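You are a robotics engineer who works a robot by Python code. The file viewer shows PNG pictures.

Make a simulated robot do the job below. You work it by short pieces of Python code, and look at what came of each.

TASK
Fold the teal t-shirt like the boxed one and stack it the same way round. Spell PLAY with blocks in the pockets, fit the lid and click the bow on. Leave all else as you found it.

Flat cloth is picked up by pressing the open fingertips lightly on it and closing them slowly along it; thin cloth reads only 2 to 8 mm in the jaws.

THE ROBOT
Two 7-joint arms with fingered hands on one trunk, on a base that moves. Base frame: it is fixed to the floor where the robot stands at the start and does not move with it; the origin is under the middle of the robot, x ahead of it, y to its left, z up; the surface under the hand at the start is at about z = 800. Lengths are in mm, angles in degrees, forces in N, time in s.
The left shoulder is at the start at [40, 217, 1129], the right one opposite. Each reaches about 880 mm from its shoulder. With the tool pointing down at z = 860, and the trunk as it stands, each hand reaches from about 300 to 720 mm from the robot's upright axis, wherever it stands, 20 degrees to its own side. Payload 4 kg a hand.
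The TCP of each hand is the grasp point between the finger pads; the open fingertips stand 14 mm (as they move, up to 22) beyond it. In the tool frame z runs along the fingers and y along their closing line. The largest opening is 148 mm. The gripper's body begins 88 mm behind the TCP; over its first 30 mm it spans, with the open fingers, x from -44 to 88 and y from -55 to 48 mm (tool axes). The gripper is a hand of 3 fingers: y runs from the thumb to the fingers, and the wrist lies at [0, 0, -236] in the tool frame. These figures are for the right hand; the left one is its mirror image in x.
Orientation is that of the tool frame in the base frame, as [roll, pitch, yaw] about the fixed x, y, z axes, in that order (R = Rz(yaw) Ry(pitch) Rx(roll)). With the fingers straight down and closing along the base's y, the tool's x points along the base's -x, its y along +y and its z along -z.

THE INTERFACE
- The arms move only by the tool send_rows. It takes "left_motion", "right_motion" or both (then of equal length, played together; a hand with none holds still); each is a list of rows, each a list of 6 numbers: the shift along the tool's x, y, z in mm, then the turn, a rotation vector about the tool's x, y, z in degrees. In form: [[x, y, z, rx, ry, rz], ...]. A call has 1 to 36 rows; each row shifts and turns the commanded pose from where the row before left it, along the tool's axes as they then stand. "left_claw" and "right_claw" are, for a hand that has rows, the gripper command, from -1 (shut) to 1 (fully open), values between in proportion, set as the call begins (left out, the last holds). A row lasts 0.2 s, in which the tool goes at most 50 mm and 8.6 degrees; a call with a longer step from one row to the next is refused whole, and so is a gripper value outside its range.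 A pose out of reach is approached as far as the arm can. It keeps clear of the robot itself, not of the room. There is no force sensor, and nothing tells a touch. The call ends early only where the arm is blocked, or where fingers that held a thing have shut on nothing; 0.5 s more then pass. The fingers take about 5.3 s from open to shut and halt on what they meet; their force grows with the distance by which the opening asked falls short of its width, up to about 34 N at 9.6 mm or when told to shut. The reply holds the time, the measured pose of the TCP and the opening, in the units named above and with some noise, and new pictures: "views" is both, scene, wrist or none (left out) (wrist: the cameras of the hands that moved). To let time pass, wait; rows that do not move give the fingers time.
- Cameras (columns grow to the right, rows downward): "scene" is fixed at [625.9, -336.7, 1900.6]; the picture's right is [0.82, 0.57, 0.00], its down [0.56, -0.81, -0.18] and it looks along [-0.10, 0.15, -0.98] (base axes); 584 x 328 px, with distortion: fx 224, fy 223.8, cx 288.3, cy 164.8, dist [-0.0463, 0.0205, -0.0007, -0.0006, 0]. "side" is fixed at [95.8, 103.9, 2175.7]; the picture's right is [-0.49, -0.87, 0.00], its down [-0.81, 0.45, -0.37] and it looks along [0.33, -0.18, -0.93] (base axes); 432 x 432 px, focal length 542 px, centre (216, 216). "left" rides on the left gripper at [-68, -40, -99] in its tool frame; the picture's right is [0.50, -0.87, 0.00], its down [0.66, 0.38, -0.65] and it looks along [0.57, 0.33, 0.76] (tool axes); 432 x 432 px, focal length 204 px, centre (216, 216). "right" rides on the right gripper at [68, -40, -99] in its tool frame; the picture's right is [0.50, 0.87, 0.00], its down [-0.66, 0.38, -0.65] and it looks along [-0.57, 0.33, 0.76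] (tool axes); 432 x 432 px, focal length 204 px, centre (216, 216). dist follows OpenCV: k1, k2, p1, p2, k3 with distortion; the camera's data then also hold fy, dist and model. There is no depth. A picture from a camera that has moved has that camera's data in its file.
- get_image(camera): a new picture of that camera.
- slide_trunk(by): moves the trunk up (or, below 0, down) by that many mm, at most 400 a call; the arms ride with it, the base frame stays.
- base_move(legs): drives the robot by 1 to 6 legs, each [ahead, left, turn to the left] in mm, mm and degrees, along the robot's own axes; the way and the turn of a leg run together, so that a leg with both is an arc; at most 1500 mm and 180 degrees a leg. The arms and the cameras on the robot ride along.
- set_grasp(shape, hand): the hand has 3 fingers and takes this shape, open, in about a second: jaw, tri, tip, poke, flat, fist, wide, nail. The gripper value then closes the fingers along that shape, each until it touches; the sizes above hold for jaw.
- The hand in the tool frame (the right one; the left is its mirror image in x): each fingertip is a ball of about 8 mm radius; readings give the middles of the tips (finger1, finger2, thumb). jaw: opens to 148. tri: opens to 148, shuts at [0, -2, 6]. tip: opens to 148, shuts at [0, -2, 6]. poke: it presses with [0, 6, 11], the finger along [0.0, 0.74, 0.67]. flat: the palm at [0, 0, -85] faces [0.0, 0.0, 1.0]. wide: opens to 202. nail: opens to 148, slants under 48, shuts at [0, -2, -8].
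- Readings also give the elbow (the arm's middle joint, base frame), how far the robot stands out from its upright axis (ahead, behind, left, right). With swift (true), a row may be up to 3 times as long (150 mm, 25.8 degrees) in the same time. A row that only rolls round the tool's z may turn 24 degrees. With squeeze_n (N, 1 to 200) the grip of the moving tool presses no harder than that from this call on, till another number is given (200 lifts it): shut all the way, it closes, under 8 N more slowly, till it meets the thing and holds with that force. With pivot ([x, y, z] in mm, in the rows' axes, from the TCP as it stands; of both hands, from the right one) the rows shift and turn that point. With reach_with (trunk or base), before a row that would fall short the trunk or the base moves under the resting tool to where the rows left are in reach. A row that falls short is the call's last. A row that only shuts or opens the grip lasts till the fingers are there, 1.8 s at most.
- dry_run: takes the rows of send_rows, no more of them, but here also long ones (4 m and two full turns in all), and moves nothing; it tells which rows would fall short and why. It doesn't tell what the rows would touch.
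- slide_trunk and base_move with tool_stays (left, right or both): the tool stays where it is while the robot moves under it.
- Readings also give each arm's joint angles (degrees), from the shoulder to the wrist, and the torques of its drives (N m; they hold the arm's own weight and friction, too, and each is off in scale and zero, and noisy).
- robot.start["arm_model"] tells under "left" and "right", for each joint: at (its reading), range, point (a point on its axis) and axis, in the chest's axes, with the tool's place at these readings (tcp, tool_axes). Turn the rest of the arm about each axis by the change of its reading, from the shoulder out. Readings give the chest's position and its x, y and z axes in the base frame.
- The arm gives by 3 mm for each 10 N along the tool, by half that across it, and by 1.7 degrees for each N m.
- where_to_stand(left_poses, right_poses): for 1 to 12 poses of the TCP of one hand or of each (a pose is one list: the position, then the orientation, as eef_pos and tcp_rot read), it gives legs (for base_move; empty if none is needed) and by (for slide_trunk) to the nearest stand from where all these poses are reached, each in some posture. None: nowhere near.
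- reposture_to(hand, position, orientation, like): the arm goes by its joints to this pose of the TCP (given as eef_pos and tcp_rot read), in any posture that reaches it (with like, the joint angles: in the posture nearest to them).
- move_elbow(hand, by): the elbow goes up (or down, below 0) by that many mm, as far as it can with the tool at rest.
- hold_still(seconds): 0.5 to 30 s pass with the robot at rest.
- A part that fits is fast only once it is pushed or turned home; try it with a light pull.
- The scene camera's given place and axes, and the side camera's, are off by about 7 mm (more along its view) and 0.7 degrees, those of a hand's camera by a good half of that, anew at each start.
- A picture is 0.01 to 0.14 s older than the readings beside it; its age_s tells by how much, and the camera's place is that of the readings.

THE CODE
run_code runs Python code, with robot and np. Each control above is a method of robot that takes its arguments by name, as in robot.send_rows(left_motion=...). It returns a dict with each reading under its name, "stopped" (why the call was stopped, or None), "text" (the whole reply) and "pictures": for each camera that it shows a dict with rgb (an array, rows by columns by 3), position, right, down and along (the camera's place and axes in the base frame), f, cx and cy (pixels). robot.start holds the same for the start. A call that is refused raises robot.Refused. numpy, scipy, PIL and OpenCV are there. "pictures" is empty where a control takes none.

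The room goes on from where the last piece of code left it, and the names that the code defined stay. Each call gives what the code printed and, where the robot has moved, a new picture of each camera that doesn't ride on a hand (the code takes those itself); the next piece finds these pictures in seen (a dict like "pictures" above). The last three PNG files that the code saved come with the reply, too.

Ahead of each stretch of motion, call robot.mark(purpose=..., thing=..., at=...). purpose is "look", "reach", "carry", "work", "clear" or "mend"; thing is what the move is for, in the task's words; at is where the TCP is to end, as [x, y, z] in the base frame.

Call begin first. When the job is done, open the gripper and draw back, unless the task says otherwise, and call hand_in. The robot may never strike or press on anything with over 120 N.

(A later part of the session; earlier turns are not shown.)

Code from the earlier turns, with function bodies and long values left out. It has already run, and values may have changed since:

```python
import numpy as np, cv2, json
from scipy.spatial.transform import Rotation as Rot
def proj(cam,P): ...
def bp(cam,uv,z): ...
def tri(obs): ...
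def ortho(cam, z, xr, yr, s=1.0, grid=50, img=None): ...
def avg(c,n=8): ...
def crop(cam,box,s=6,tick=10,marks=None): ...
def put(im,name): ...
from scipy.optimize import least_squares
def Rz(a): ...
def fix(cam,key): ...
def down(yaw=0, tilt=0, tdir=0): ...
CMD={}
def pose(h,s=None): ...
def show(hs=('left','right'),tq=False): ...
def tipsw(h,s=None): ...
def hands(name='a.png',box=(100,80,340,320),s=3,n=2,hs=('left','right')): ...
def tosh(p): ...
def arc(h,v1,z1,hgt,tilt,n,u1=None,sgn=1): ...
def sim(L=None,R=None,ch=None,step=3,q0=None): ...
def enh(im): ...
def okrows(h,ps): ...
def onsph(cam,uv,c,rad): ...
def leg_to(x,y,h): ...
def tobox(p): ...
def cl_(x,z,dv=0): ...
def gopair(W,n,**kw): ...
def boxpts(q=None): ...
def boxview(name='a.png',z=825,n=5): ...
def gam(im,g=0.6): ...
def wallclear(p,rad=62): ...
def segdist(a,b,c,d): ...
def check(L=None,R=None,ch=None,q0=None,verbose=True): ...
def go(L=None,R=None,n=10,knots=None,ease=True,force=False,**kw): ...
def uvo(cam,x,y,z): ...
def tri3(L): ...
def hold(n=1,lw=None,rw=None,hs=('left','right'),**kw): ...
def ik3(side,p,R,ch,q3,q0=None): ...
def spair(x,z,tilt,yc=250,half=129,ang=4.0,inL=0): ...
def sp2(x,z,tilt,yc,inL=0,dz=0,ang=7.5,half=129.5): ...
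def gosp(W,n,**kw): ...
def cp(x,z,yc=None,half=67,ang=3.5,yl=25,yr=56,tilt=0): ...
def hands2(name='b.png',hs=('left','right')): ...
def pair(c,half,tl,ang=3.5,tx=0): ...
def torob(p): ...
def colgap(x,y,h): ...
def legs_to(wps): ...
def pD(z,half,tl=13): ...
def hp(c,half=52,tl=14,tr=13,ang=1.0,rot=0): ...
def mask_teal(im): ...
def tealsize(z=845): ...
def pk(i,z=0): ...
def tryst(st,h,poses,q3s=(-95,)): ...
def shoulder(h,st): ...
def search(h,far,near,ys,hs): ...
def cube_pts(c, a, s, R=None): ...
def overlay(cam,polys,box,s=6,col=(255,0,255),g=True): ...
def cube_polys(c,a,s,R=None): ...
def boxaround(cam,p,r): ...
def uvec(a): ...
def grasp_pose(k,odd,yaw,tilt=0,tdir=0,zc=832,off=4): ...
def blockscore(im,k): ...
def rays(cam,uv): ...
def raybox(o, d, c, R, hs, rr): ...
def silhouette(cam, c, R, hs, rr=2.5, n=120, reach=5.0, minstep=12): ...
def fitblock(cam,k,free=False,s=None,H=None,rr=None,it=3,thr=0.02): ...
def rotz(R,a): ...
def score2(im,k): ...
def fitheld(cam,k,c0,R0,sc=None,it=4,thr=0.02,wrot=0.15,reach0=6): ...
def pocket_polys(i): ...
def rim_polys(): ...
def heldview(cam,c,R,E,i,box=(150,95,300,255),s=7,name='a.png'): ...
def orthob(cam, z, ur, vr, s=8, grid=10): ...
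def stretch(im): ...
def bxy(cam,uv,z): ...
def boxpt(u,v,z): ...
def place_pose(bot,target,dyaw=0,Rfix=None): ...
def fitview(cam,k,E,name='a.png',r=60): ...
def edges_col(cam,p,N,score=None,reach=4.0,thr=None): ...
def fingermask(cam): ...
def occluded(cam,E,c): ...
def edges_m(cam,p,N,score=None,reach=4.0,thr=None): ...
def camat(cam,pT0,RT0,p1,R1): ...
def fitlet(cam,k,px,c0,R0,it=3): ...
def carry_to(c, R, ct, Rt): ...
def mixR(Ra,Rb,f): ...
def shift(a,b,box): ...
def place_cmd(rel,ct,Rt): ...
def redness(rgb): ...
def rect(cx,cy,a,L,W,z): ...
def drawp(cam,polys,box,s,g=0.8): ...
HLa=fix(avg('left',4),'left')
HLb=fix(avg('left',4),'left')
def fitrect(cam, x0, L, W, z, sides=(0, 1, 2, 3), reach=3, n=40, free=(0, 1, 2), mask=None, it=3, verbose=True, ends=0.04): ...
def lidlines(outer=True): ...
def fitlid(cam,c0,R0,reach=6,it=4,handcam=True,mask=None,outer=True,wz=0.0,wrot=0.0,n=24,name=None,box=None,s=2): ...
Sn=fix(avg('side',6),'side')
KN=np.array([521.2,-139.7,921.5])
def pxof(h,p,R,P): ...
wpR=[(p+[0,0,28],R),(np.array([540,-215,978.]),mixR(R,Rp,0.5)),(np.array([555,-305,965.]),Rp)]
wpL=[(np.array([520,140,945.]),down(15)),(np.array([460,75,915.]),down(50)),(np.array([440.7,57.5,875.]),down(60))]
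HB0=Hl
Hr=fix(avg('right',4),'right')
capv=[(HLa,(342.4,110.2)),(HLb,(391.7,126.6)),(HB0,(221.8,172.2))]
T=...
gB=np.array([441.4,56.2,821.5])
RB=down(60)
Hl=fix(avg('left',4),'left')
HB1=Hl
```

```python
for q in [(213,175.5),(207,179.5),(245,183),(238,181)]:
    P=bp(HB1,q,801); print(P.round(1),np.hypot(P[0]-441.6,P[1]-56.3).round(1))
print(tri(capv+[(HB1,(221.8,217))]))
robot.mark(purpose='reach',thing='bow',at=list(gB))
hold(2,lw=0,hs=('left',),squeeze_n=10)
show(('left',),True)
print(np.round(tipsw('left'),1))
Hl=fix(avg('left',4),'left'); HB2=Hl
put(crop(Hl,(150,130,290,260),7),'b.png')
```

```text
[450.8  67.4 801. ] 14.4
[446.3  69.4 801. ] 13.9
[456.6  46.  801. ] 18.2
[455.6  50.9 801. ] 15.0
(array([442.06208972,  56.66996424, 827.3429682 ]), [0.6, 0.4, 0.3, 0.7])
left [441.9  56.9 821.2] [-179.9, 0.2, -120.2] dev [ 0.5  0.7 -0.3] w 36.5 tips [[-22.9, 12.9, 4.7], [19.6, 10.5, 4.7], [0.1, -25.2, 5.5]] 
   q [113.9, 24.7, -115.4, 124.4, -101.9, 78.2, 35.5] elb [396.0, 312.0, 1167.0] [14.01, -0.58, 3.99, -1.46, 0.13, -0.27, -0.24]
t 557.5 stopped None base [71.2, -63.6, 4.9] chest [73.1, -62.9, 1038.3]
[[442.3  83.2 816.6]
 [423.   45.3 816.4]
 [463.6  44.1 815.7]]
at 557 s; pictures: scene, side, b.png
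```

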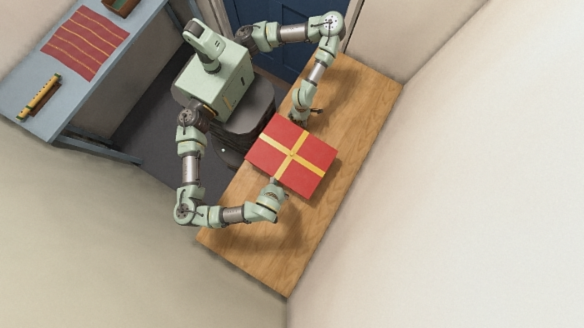

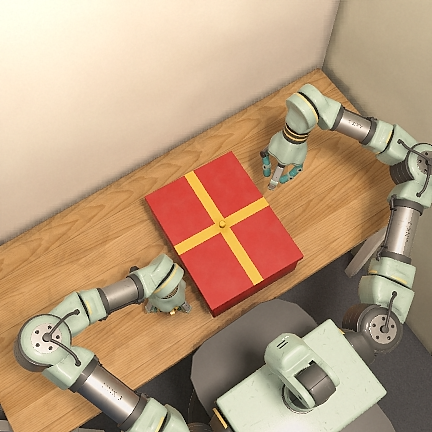

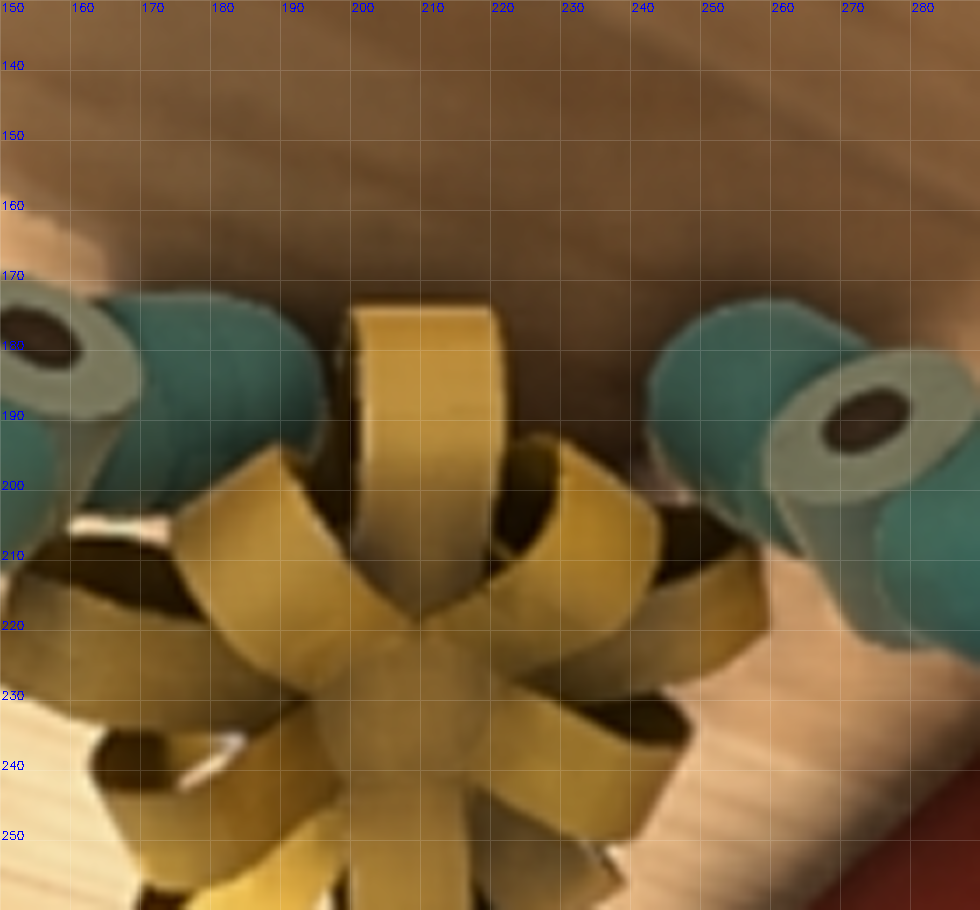

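```python
put(np.hstack([gam(crop(HB1,(140,150,290,290),6),0.7),gam(crop(HB2,(135,150,285,290),6),0.7)]),'a.png')
Sn=fix(avg('side',8),'side'); Cn=fix(avg('scene',8),'scene')
put(np.hstack([crop(Sn,(140,270,205,330),12),crop(Cn,(280,98,320,138),18)]),'b.png')
```

```text
at 557 s; pictures: a.png, b.png
```

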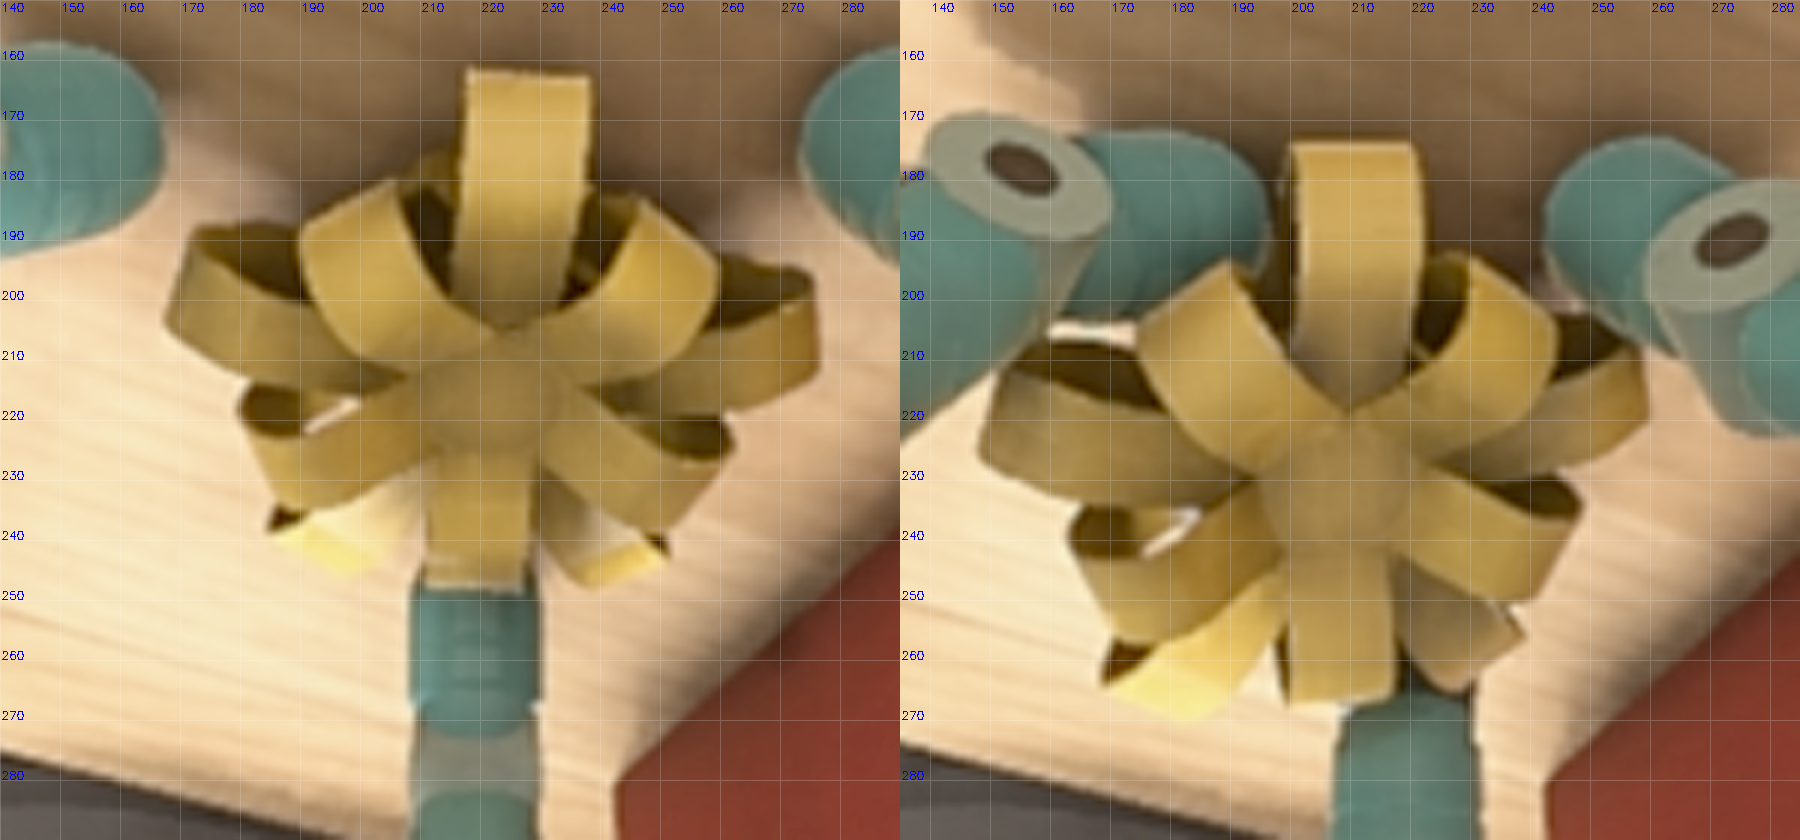

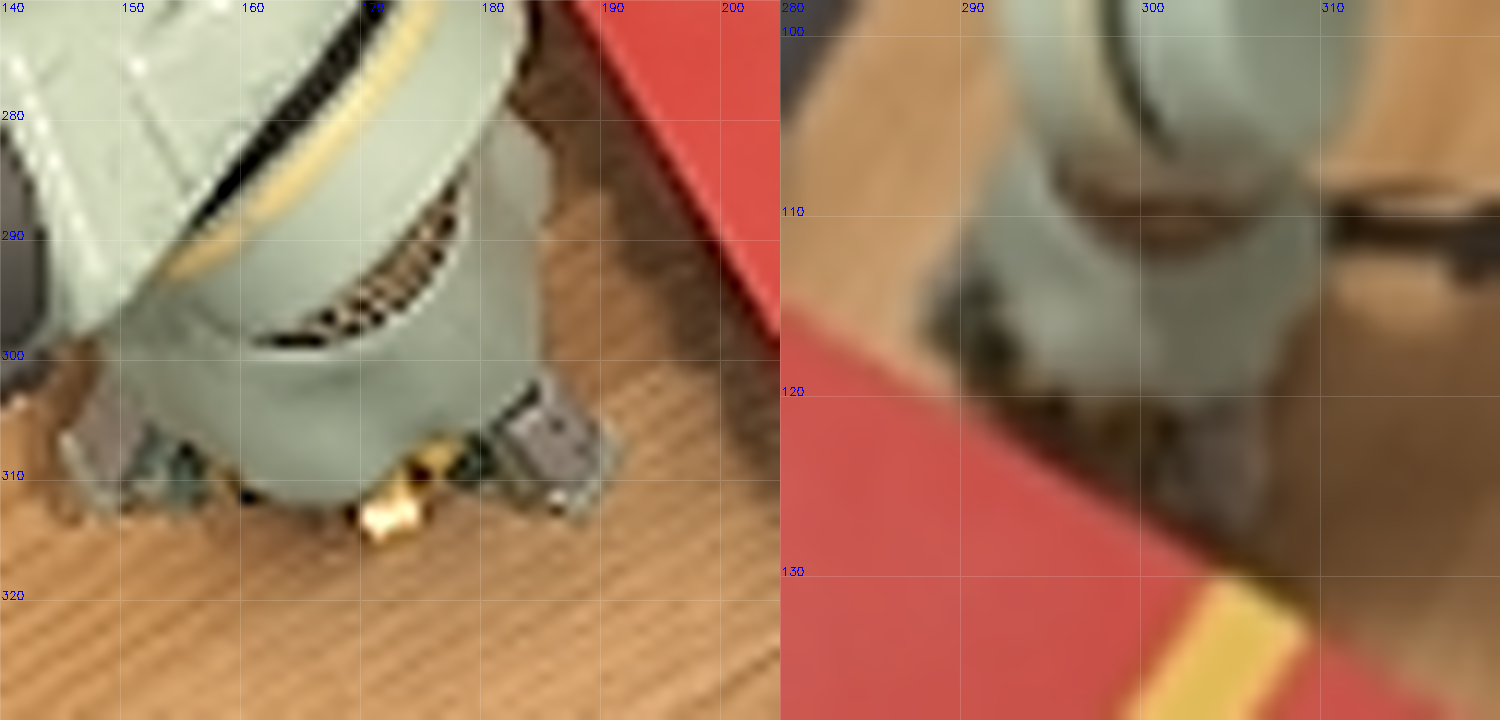

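```python
f0=np.array([(219.5,127.5),(234.3,128.5),(211,141.7),(199,149),(240,144),(250.5,154),(181.5,162),(263.5,168.5),(224,162),(213.7,198.3),(226,199.5),(193.3,193),(203.5,200),(245.5,196.5),(235.5,202),(190.5,174),(252.7,179)])
f1=np.array([(218,161.3),(238.5,162.8),(205.8,179.7),(189.8,188.3),(246.7,182.5),(259.7,193.3),(167.3,203.3),(276.8,211.7),(224.7,205),(211,248),(227.3,248.7),(184.7,238.3),(198.7,246.2),(251.7,242.5),(238,248),(179.7,218.3),(262.5,225)])
f2=np.array([(200,173.8),(220.7,173.5),(190,193.3),(174.3,205),(230,192.5),(244.7,203),(148,225.8),(260,220),(209.7,218.7),(200,267.5),(217.3,266.3),(168.7,264.2),(183.3,270.3),(239.3,255.8),(228.3,265.8),(162.7,239.2),(248.8,233.8)])
B0=np.array([442.0,56.6,801.])
BP=[]
for a,b in zip(f0,f1):
    P,e=tri([(HB0,a),(HB1,b)]); P=bp(HB1,b,P[2]); BP.append(P-B0); print((P-B0).round(1),'r %.1f az %.0f'%(np.hypot(*(P-B0)[:2]),np.degrees(np.arctan2(*(P-B0)[1::-1]))),e)
BP=np.array(BP)
def fitbow(cam,px,c0,R0,idx=None):
    idx=np.arange(len(BP)) if idx is None else np.array(idx)
    M=lambda v:Rot.from_rotvec(np.radians(v[3:])).as_matrix()@R0
    res=lambda v:(proj(cam,BP[idx]@M(v).T+c0+v[:3])-px).ravel()
    jac=lambda v:np.stack([(res(v+0.05*e)-res(v-0.05*e))/0.1 for e in np.eye(6)],1)
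    r_=least_squares(res,np.zeros(6),jac,loss='soft_l1',f_scale=0.5); c=c0+r_.x[:3]; R=M(r_.x)
    print('bow foot',c.round(1),'cap',(c+26*R[:,2]).round(1),'up',R[:,2].round(3),'tilt %.1f yaw %.1f'%(np.degrees(np.arccos(R[2,2])),np.degrees(np.arctan2(R[1,0],R[0,0]))),'res',np.abs(r_.fun).mean().round(2)); return c,R
cb,Rbw=fitbow(HB2,f2,B0,np.eye(3))
for t in tipsw('left'):
    l=Rbw.T@(t-cb); print(l.round(1),'r %.1f az %.0f'%(np.hypot(*l[:2]),np.degrees(np.arctan2(l[1],l[0]))))
```

```text
[27.3 17.6 20. ] r 32.5 az 33 [0.0, 0.0]
[32.2  8.3 20.8] r 33.2 az 14 [0.0, 0.0]
[16.3 18.8 23.3] r 24.9 az 49 [0.1, 0.1]
[ 6.9 23.9 22.9] r 24.9 az 74 [0.1, 0.1]
[25.8 -1.1 23.4] r 25.8 az -2 [0.2, 0.2]
[ 22.1 -13.3  19.9] r 25.8 az -31 [0.0, 0.0]
[-9.7 30.9 22.3] r 32.4 az 107 [0.0, 0.0]
[ 18.7 -27.8  24.3] r 33.5 az -56 [0.0, 0.0]
[ 8.9  2.6 26.6] r 9.3 az 17 [0.2, 0.2]
[-20.8  -5.   33. ] r 21.4 az -167 [0.1, 0.1]
[-17.4 -15.1  31.7] r 23.0 az -139 [0.2, 0.2]
[-30.7  10.2  23.6] r 32.4 az 162 [0.1, 0.1]
[-32.1  -1.2  24.6] r 32.2 az -178 [0.3, 0.3]
[-10.7 -30.8  24.5] r 32.6 az -109 [0.1, 0.1]
[-20.8 -26.4  23.7] r 33.6 az -128 [0.3, 0.3]
[-13.9  20.7  25.7] r 24.9 az 124 [0.0, 0.0]
[  8.4 -24.3  28.3] r 25.7 az -71 [0.0, 0.0]
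bow foot [428.1  65.2 811.7] cap [435.1  61.8 836.5] up [ 0.268 -0.132  0.954] tilt 17.4 yaw -0.4 res 0.55
[12.2 19.   6.1] r 22.6 az 57
[ -6.1 -19.4   5.8] r 20.3 az -107
[ 33.2 -18.9  16.2] r 38.2 az -30
at 557 s; pictures: none, as the robot has not moved
```

```python
pT,RT=pose('left'); relB=(RT.T@(cb-pT),RT.T@Rbw)
h,Rh=place_cmd(relB,[KN[0],KN[1],952],Rz(0)); print(h,Rh[:,2].round(3))
p,R=CMD['left']
wp=[(p+[0,4,60],R),(np.array([455,40,965.]),mixR(R,Rh,0.3)),(np.array([505,-90,990.]),mixR(R,Rh,0.85)),(h+[0,0,0.5],Rh)]
go(L=wp,n=18,dry=True)
```

```text
[ 531.91680741 -146.16105728  965.86819192] [ 0.274 -0.123 -0.954]
check: wall 143 arm-arm 160 err 0.0 elbow z 1180 joint margin 21 {'left': ([124, -1, -103, 93, -95, 81, 34], [399, 150, 1236]), 'right': ([107, 57, -88, 94, -101, 120, -3], [365, -544, 1107])}
DRY every row is in reach
left fingertips at the last pose, as now bent (base frame): [[533.0, -121.0, 958.0], [514.0, -159.0, 957.0], [554.0, -158.0, 968.0]]
at 557 s; pictures: scene, side
```

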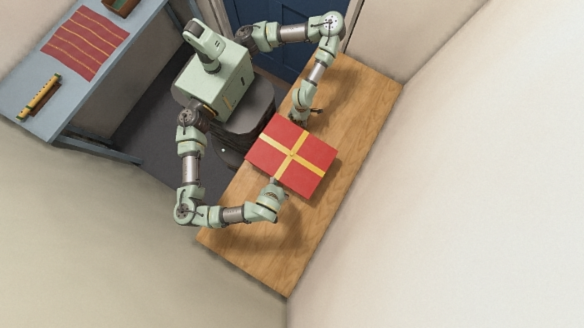

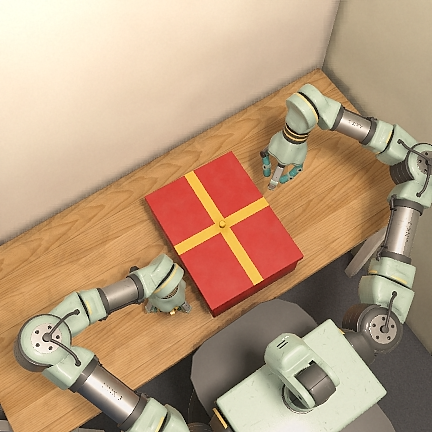

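```python
robot.mark(purpose='carry',thing='bow',at=list(h-[0,0,28]))
go(L=wp,n=18)
show(('left',),True)
Hl=fix(avg('left',4),'left'); HB3=Hl; Hr=fix(avg('right',4),'right')
put(crop(Hl,(0,0,432,432),2,40),'a.png')
put(np.hstack([gam(crop(HB2,(135,150,285,290),6),0.7),gam(crop(Hl,(135,150,285,290),6),0.7)]),'b.png')
put(gam(crop(Hr,(125,215,205,295),12),0.8),'c.png')
```

```text
left [ 531.8 -146.   966. ] [-162.7, 1.4, -118.6] dev [-0.1  0.2 -0.4] w 36.5 tips [[-22.5, 12.1, 4.8], [19.6, 10.5, 4.7], [0.5, -24.6, 4.4]] 
   q [124.7, -0.4, -103.3, 94.0, -93.9, 79.9, 34.4] elb [395.0, 152.0, 1241.0] [14.02, 4.12, 3.69, -3.58, -0.05, -0.34, -0.33]
t 561.9 stopped None base [71.2, -63.6, 4.9] chest [73.2, -63.8, 1038.3]
at 562 s; pictures: scene, side, a.png, b.png, c.png
```

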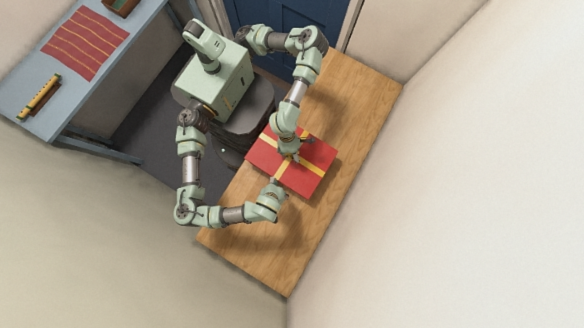

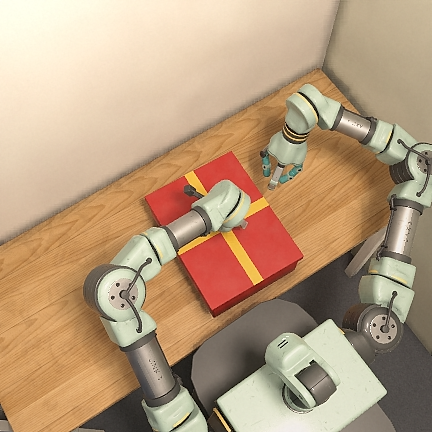

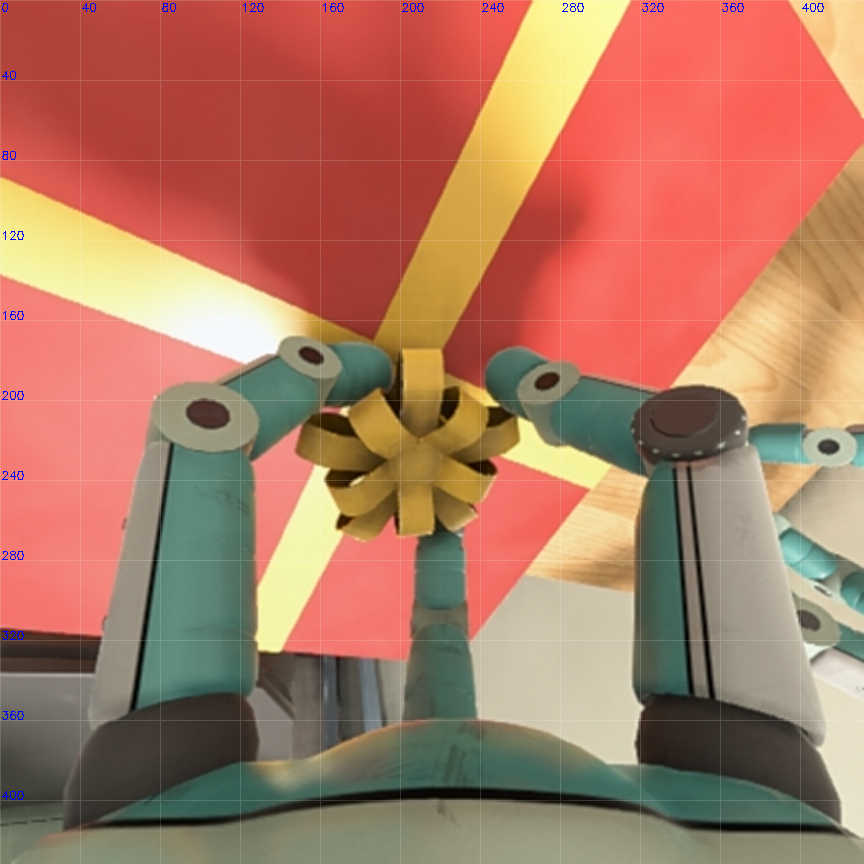

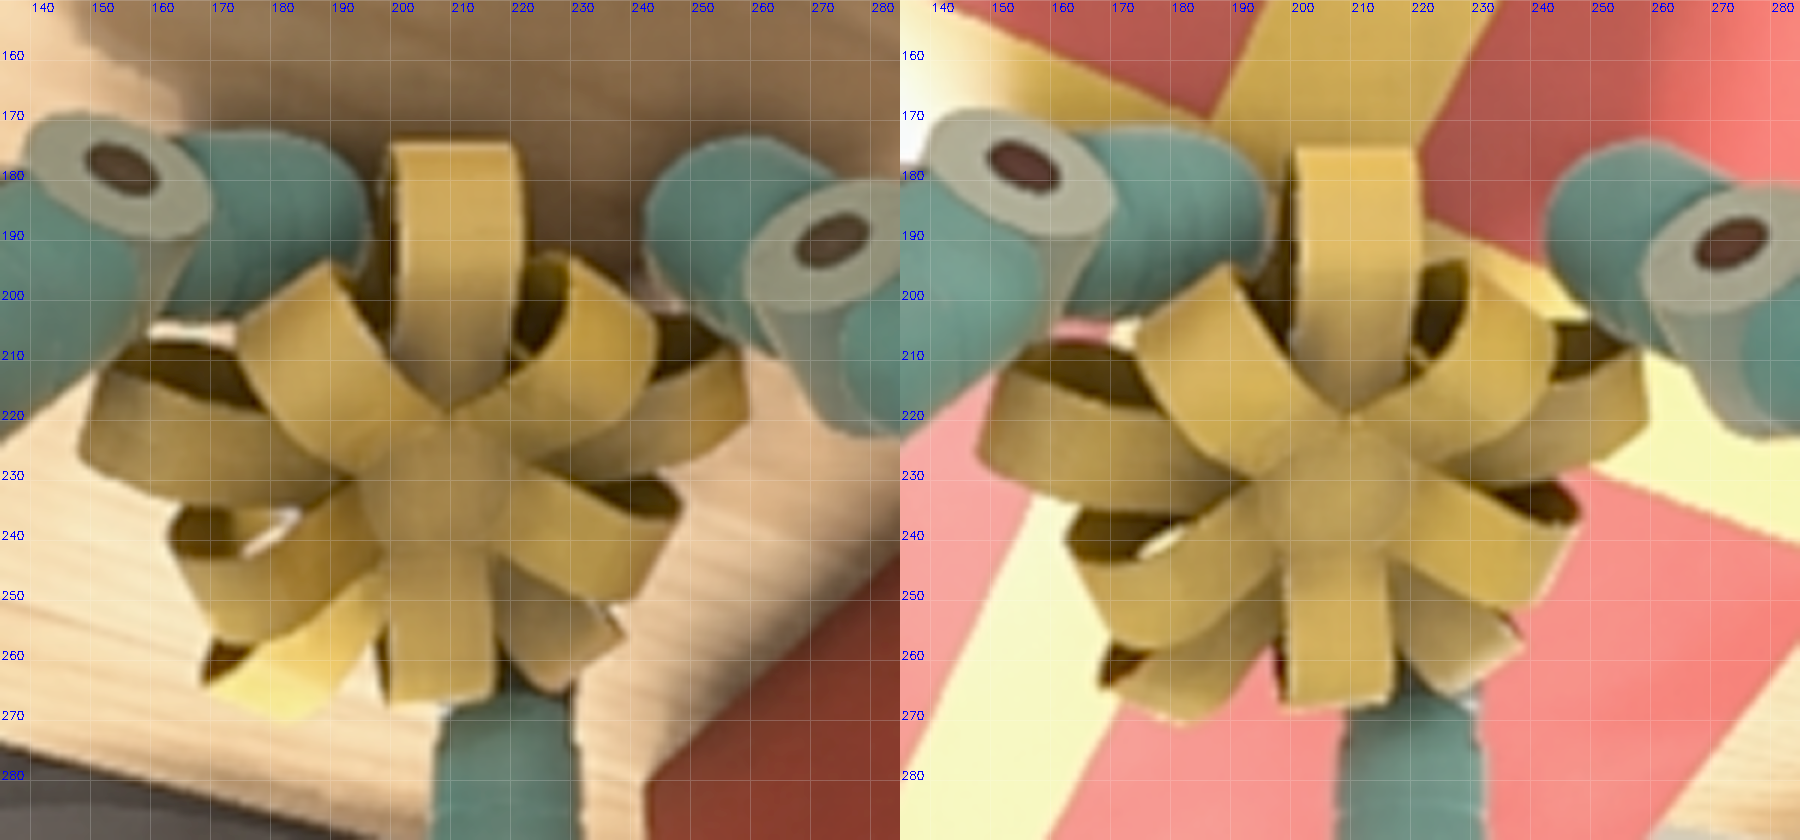

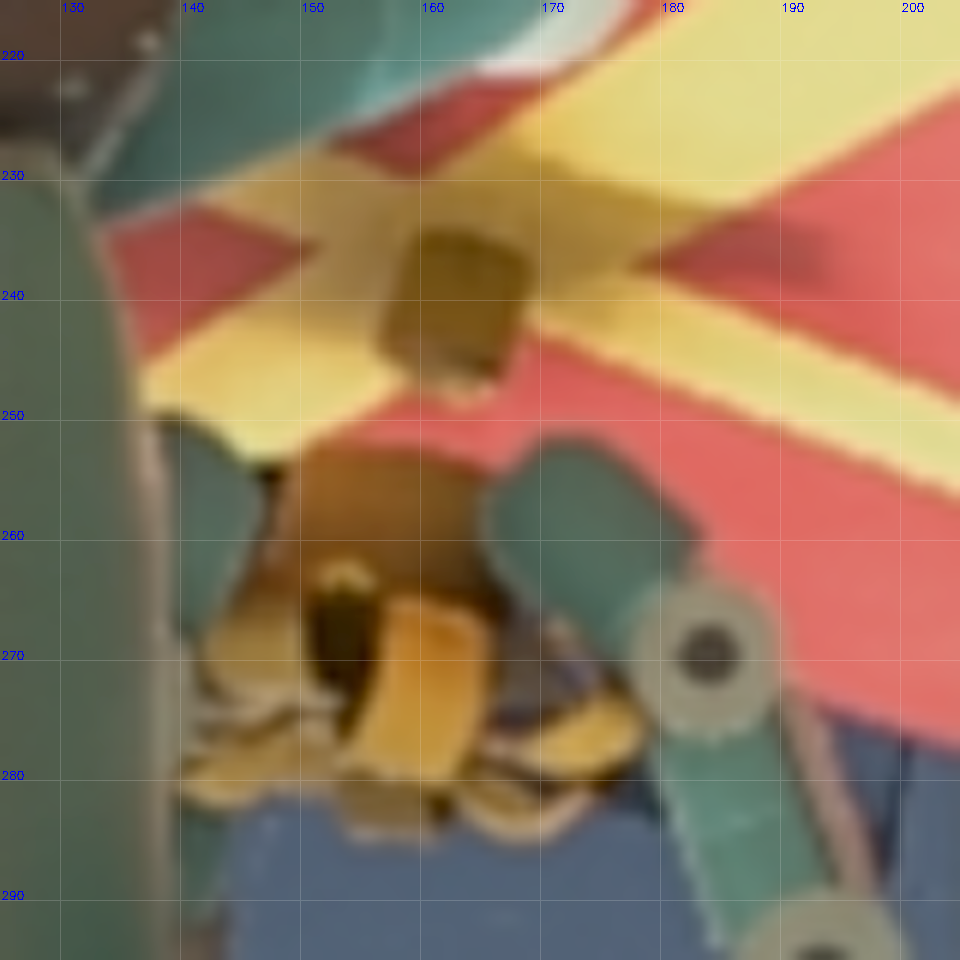

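```python
clL,RlL=fitlid(Hl,KN+[0,0,1],Rz(91.5),reach=5,name='a.png',mask=lambda p:(np.hypot(p[:,0]-205,p[:,1]-222)>62)&(p[:,0]<370)|(p[:,1]<150))
clR,RlR=fitlid(Hr,KN,Rz(91.5),reach=4,mask=lambda p:(np.hypot(p[:,0]-160,p[:,1]-265)>25),wrot=2)
f3=f2+[-0.2,0.8]
pT,RT=pose('left')
cb,Rbw=fitbow(Hl,f3,pT+RT@relB[0],RT@relB[1])
def circ(c,R,r,z,n=24): 
    a=np.linspace(0,2*np.pi,n,endpoint=False); return np.c_[r*np.cos(a),r*np.sin(a),np.full(n,z)]@R.T+c
def vview(cam,target,half=45,s=11,g=0.8):
    o=np.array(cam['position']); d=np.array(target)-o; L=np.linalg.norm(d); d/=L
    r=np.cross(d,[0,0,1]); r/=np.linalg.norm(r); dn=np.cross(d,r); n=int(2*half*s)
    u=(np.arange(n)+0.5-n/2)/s; U,V=np.meshgrid(u,u); P=np.array(target)+U[...,None]*r+V[...,None]*dn
    uv=proj(cam,P.reshape(-1,3)).astype(np.float32)-0.5
    im=cv2.remap(np.ascontiguousarray(cam['rgb']),uv[:,0].reshape(n,n),uv[:,1].reshape(n,n),cv2.INTER_CUBIC)
    im=np.ascontiguousarray(np.clip(255*(im/255.)**g,0,255).astype(np.uint8))
    return im,dict(position=o,right=r,down=dn,along=d,f=L*s,cx=n/2,cy=n/2)
def plines(im,vc,polys):
    for P,cl in polys: cv2.polylines(im,[np.round((proj(vc,P)-0.5)*16).astype(np.int32)],True,cl,1,cv2.LINE_AA,4)
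    return im
Hr=fix(avg('right',10),'right')
im,vc=vview(Hr,KN+[0,0,30],40,11); raw=im.copy()
I=np.eye(3)
plines(im,vc,[(circ(clR,I,7.25,0),(0,255,0)),(circ(clR,I,7.25,12),(0,255,0)),(circ(clR,I,5.8,16.5),(0,255,0)),(circ(cb,Rbw,14,0),(255,0,255)),(circ(cb,Rbw,14,18),(255,0,255)),(circ(cb,Rbw,33,22),(0,255,255))])
put(np.hstack([raw,im]),'b.png'); print(vc)
```

```text
lid [ 523.  -140.2  923.3] yaw 91.08 up [ 1.0e-04 -3.3e-03  1.0e+00] tilt 0.19 n 186 mad 0.25
lid [ 520.6 -139.4  924.4] yaw 91.26 up [ 0.0093 -0.0063  0.9999] tilt 0.64 n 235 mad 0.16
bow foot [ 520.8 -139.7  952.7] cap [ 521.  -139.7  978.7] up [ 0.005 -0.001  1.   ] tilt 0.3 yaw -0.1 res 0.55
{'position': array([ 619.92798491, -397.17925769, 1034.02430362]), 'right': array([ 0.93371266,  0.35802328, -0.        ]), 'down': array([ 0.10264526, -0.26769538, -0.95802042]), 'along': array([-0.34299362,  0.8945158 , -0.28669996]), 'f': np.float64(3166.2625133940037), 'cx': 440.0, 'cy': 440.0}
at 562 s; pictures: a.png, b.png
```

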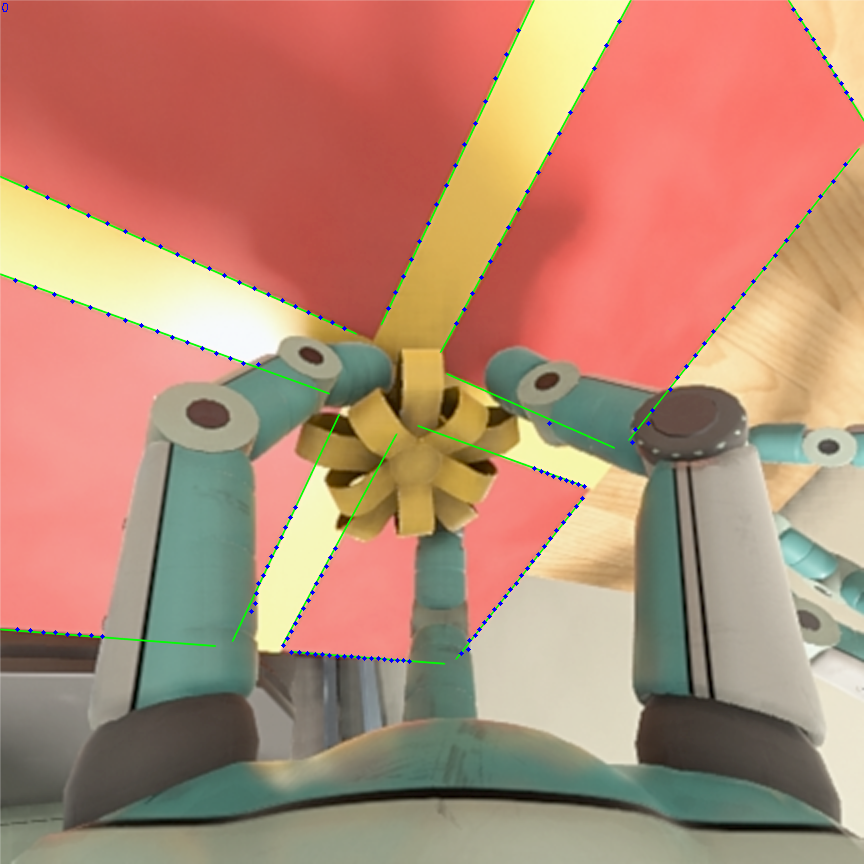

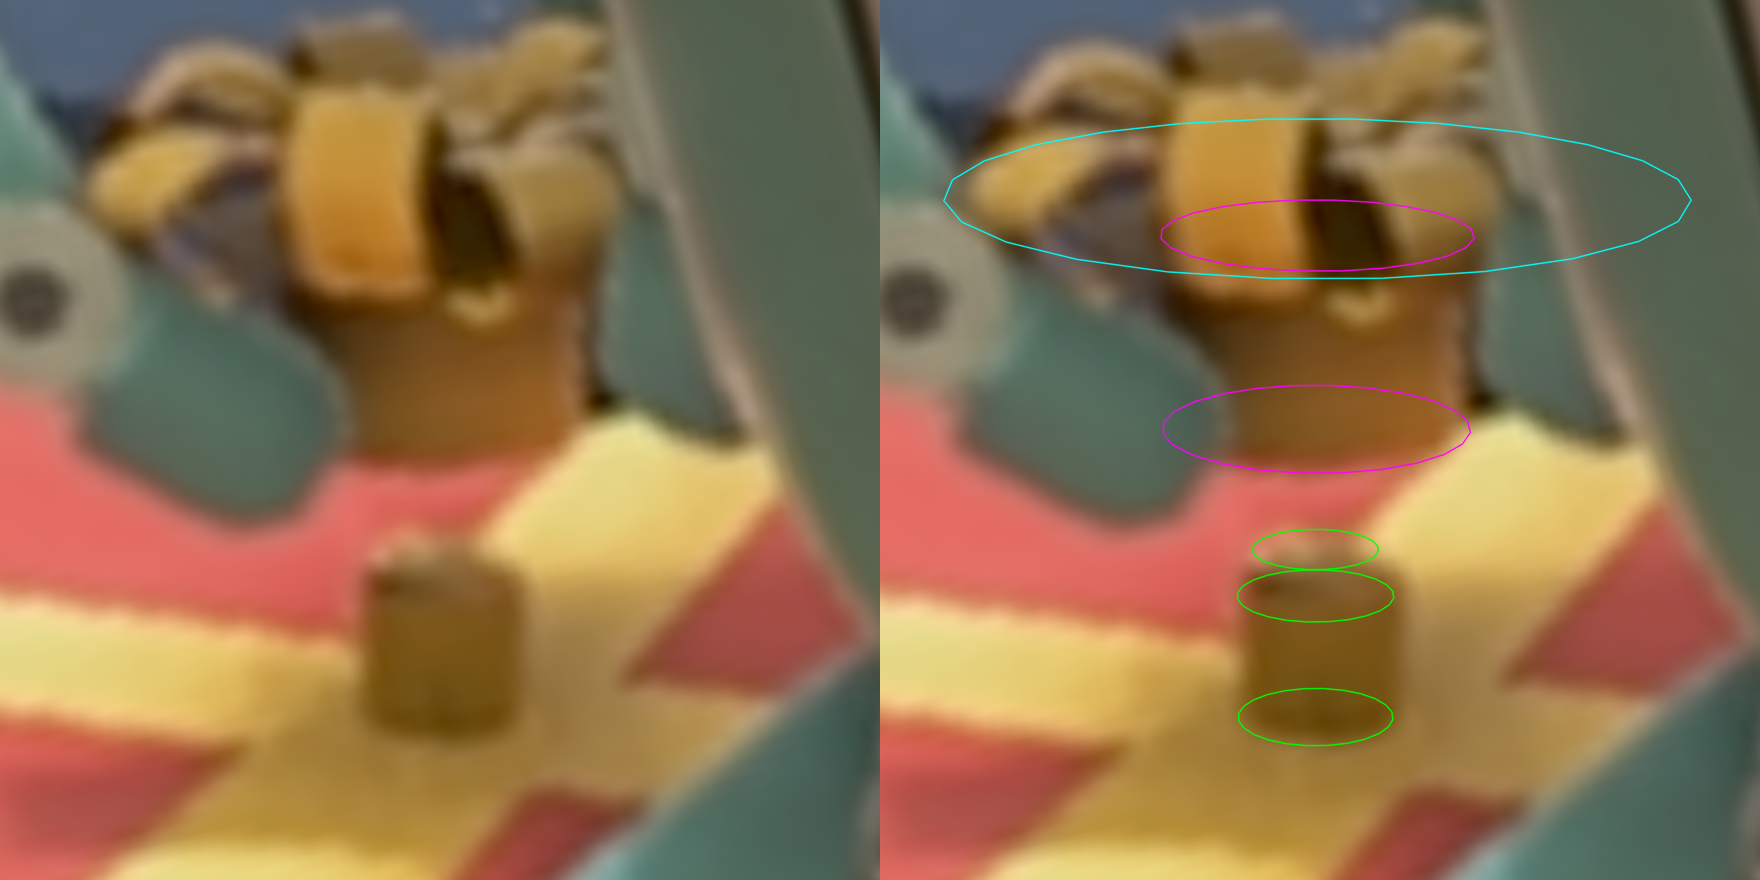

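```python
p,R=CMD['left']; zl0=pose('left')[0][2]; foot0=29.2
t=p+[1.8,-0.5,-17]
robot.mark(purpose='carry',thing='bow',at=list(t-[0,0,9]))
go(L=[(t+[0,0,9],R),(t,R)],n=5)
show(('left',),True); print('foot over lid',foot0+pose('left')[0][2]-zl0)
Hl=fix(avg('left',3),'left'); Hr=fix(avg('right',8),'right')
put(np.hstack([gam(crop(HB3,(135,150,285,290),6),0.7),gam(crop(Hl,(135,150,285,290),6),0.7)]),'a.png')
im,vc=vview(Hr,KN+[0,0,30],40,11); put(im,'b.png')
```

```text
left [ 532.9 -146.4  948.9] [-162.7, 1.4, -118.6] dev [-0.8  0.3 -0.5] w 37.1 tips [[-22.0, 12.7, 4.5], [19.6, 10.5, 4.7], [0.5, -24.6, 4.4]] 
   q [123.2, -0.7, -104.2, 95.1, -95.4, 78.4, 36.5] elb [401.0, 150.0, 1233.0] [14.2, 2.5, 3.12, -3.35, 0.01, -0.51, -0.26]
t 563.5 stopped None base [71.2, -63.6, 4.9] chest [73.3, -63.8, 1038.3]
foot over lid 12.100000000000023
at 563 s; pictures: scene, side, a.png, b.png
```

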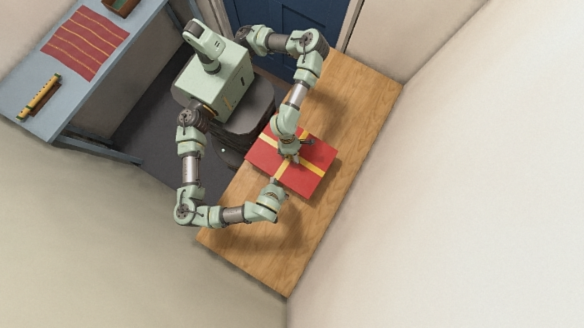

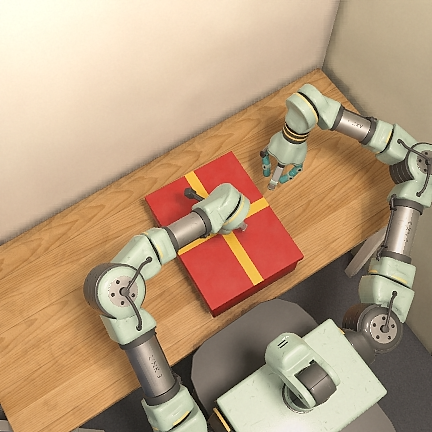

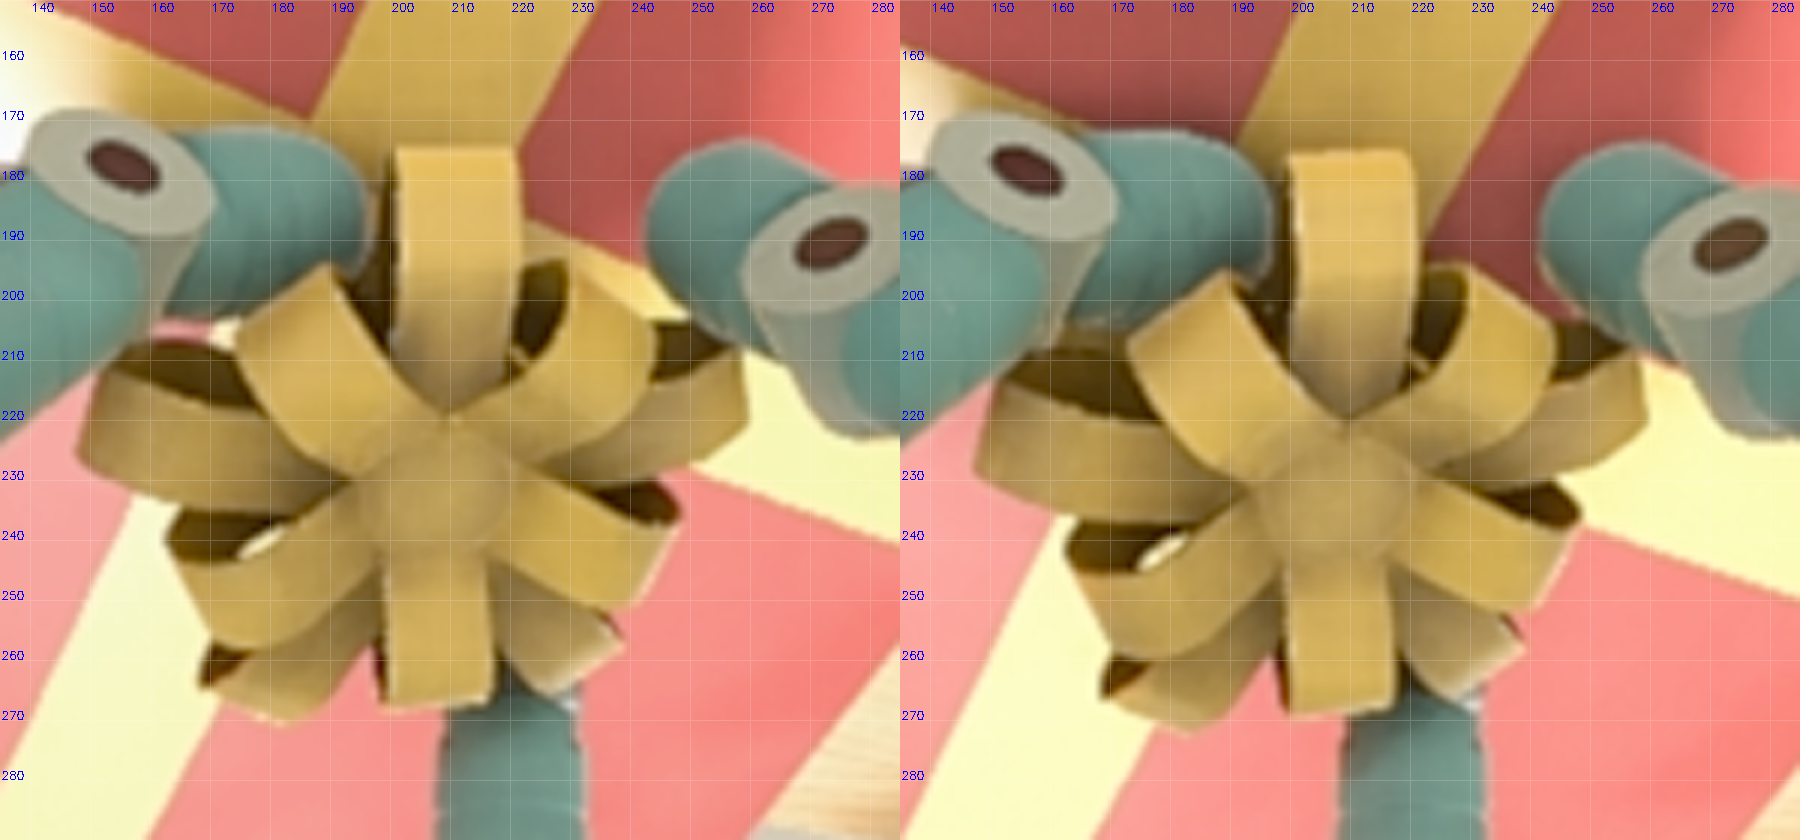

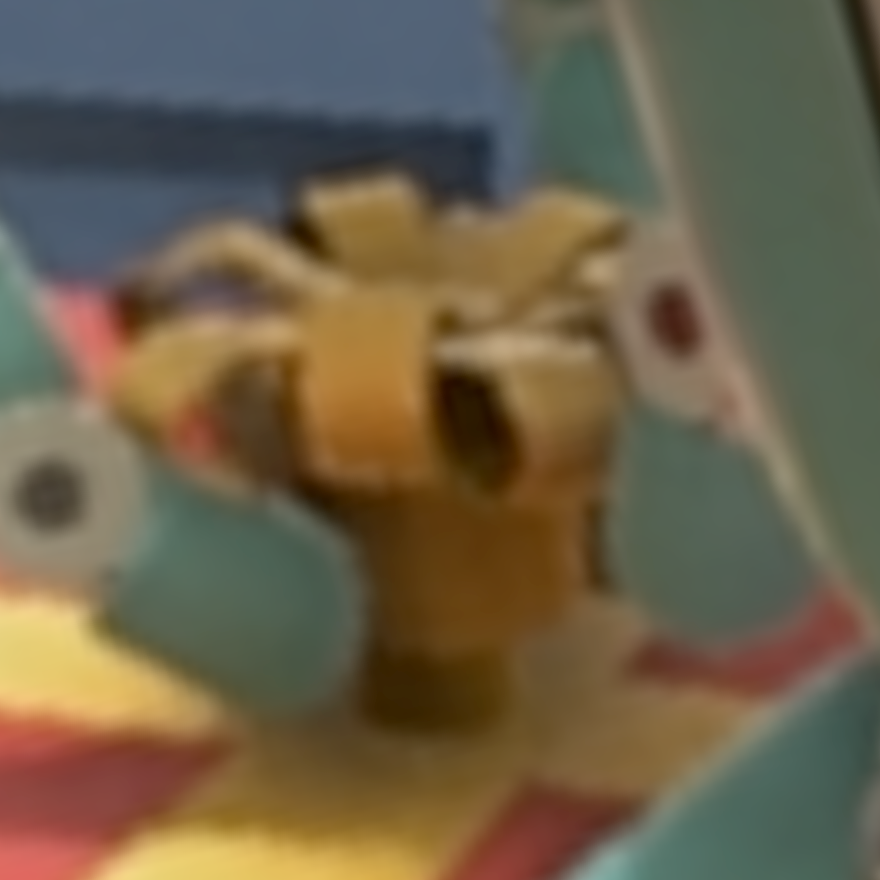

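```python
p,R=CMD['left']; HB4=Hl
t=p+[0.5,-0.1,-8]
robot.mark(purpose='work',thing='bow',at=list(t))
go(L=[(t,R)],n=4)
show(('left',),True); print('foot over lid',foot0+pose('left')[0][2]-zl0, np.round(tipsw('left'),1))
Hl=fix(avg('left',3),'left'); Hr=fix(avg('right',8),'right')
put(np.hstack([gam(crop(HB4,(135,150,285,290),6),0.7),gam(crop(Hl,(135,150,285,290),6),0.7)]),'a.png')
im,vc=vview(Hr,KN+[0,0,30],40,11); put(im,'b.png')
```

```text
left [ 533.  -146.8  942.4] [-162.7, 1.4, -118.6] dev [-1.2 -0.   1. ] w 36.0 tips [[-21.6, 12.7, 5.2], [19.6, 10.5, 4.7], [0.5, -24.6, 4.4]] 
   q [122.6, -0.8, -104.6, 95.4, -96.0, 77.7, 37.2] elb [403.0, 150.0, 1229.0] [13.65, 2.6, 3.65, -3.35, -0.04, -0.41, -0.2]
t 564.6 stopped None base [71.2, -63.6, 4.9] chest [73.0, -63.7, 1038.3]
foot over lid 5.600000000000023 [[ 534.2 -122.6  934.2]
 [ 516.1 -159.7  934.3]
 [ 554.5 -159.2  945.5]]
at 565 s; pictures: scene, side, a.png, b.png
```

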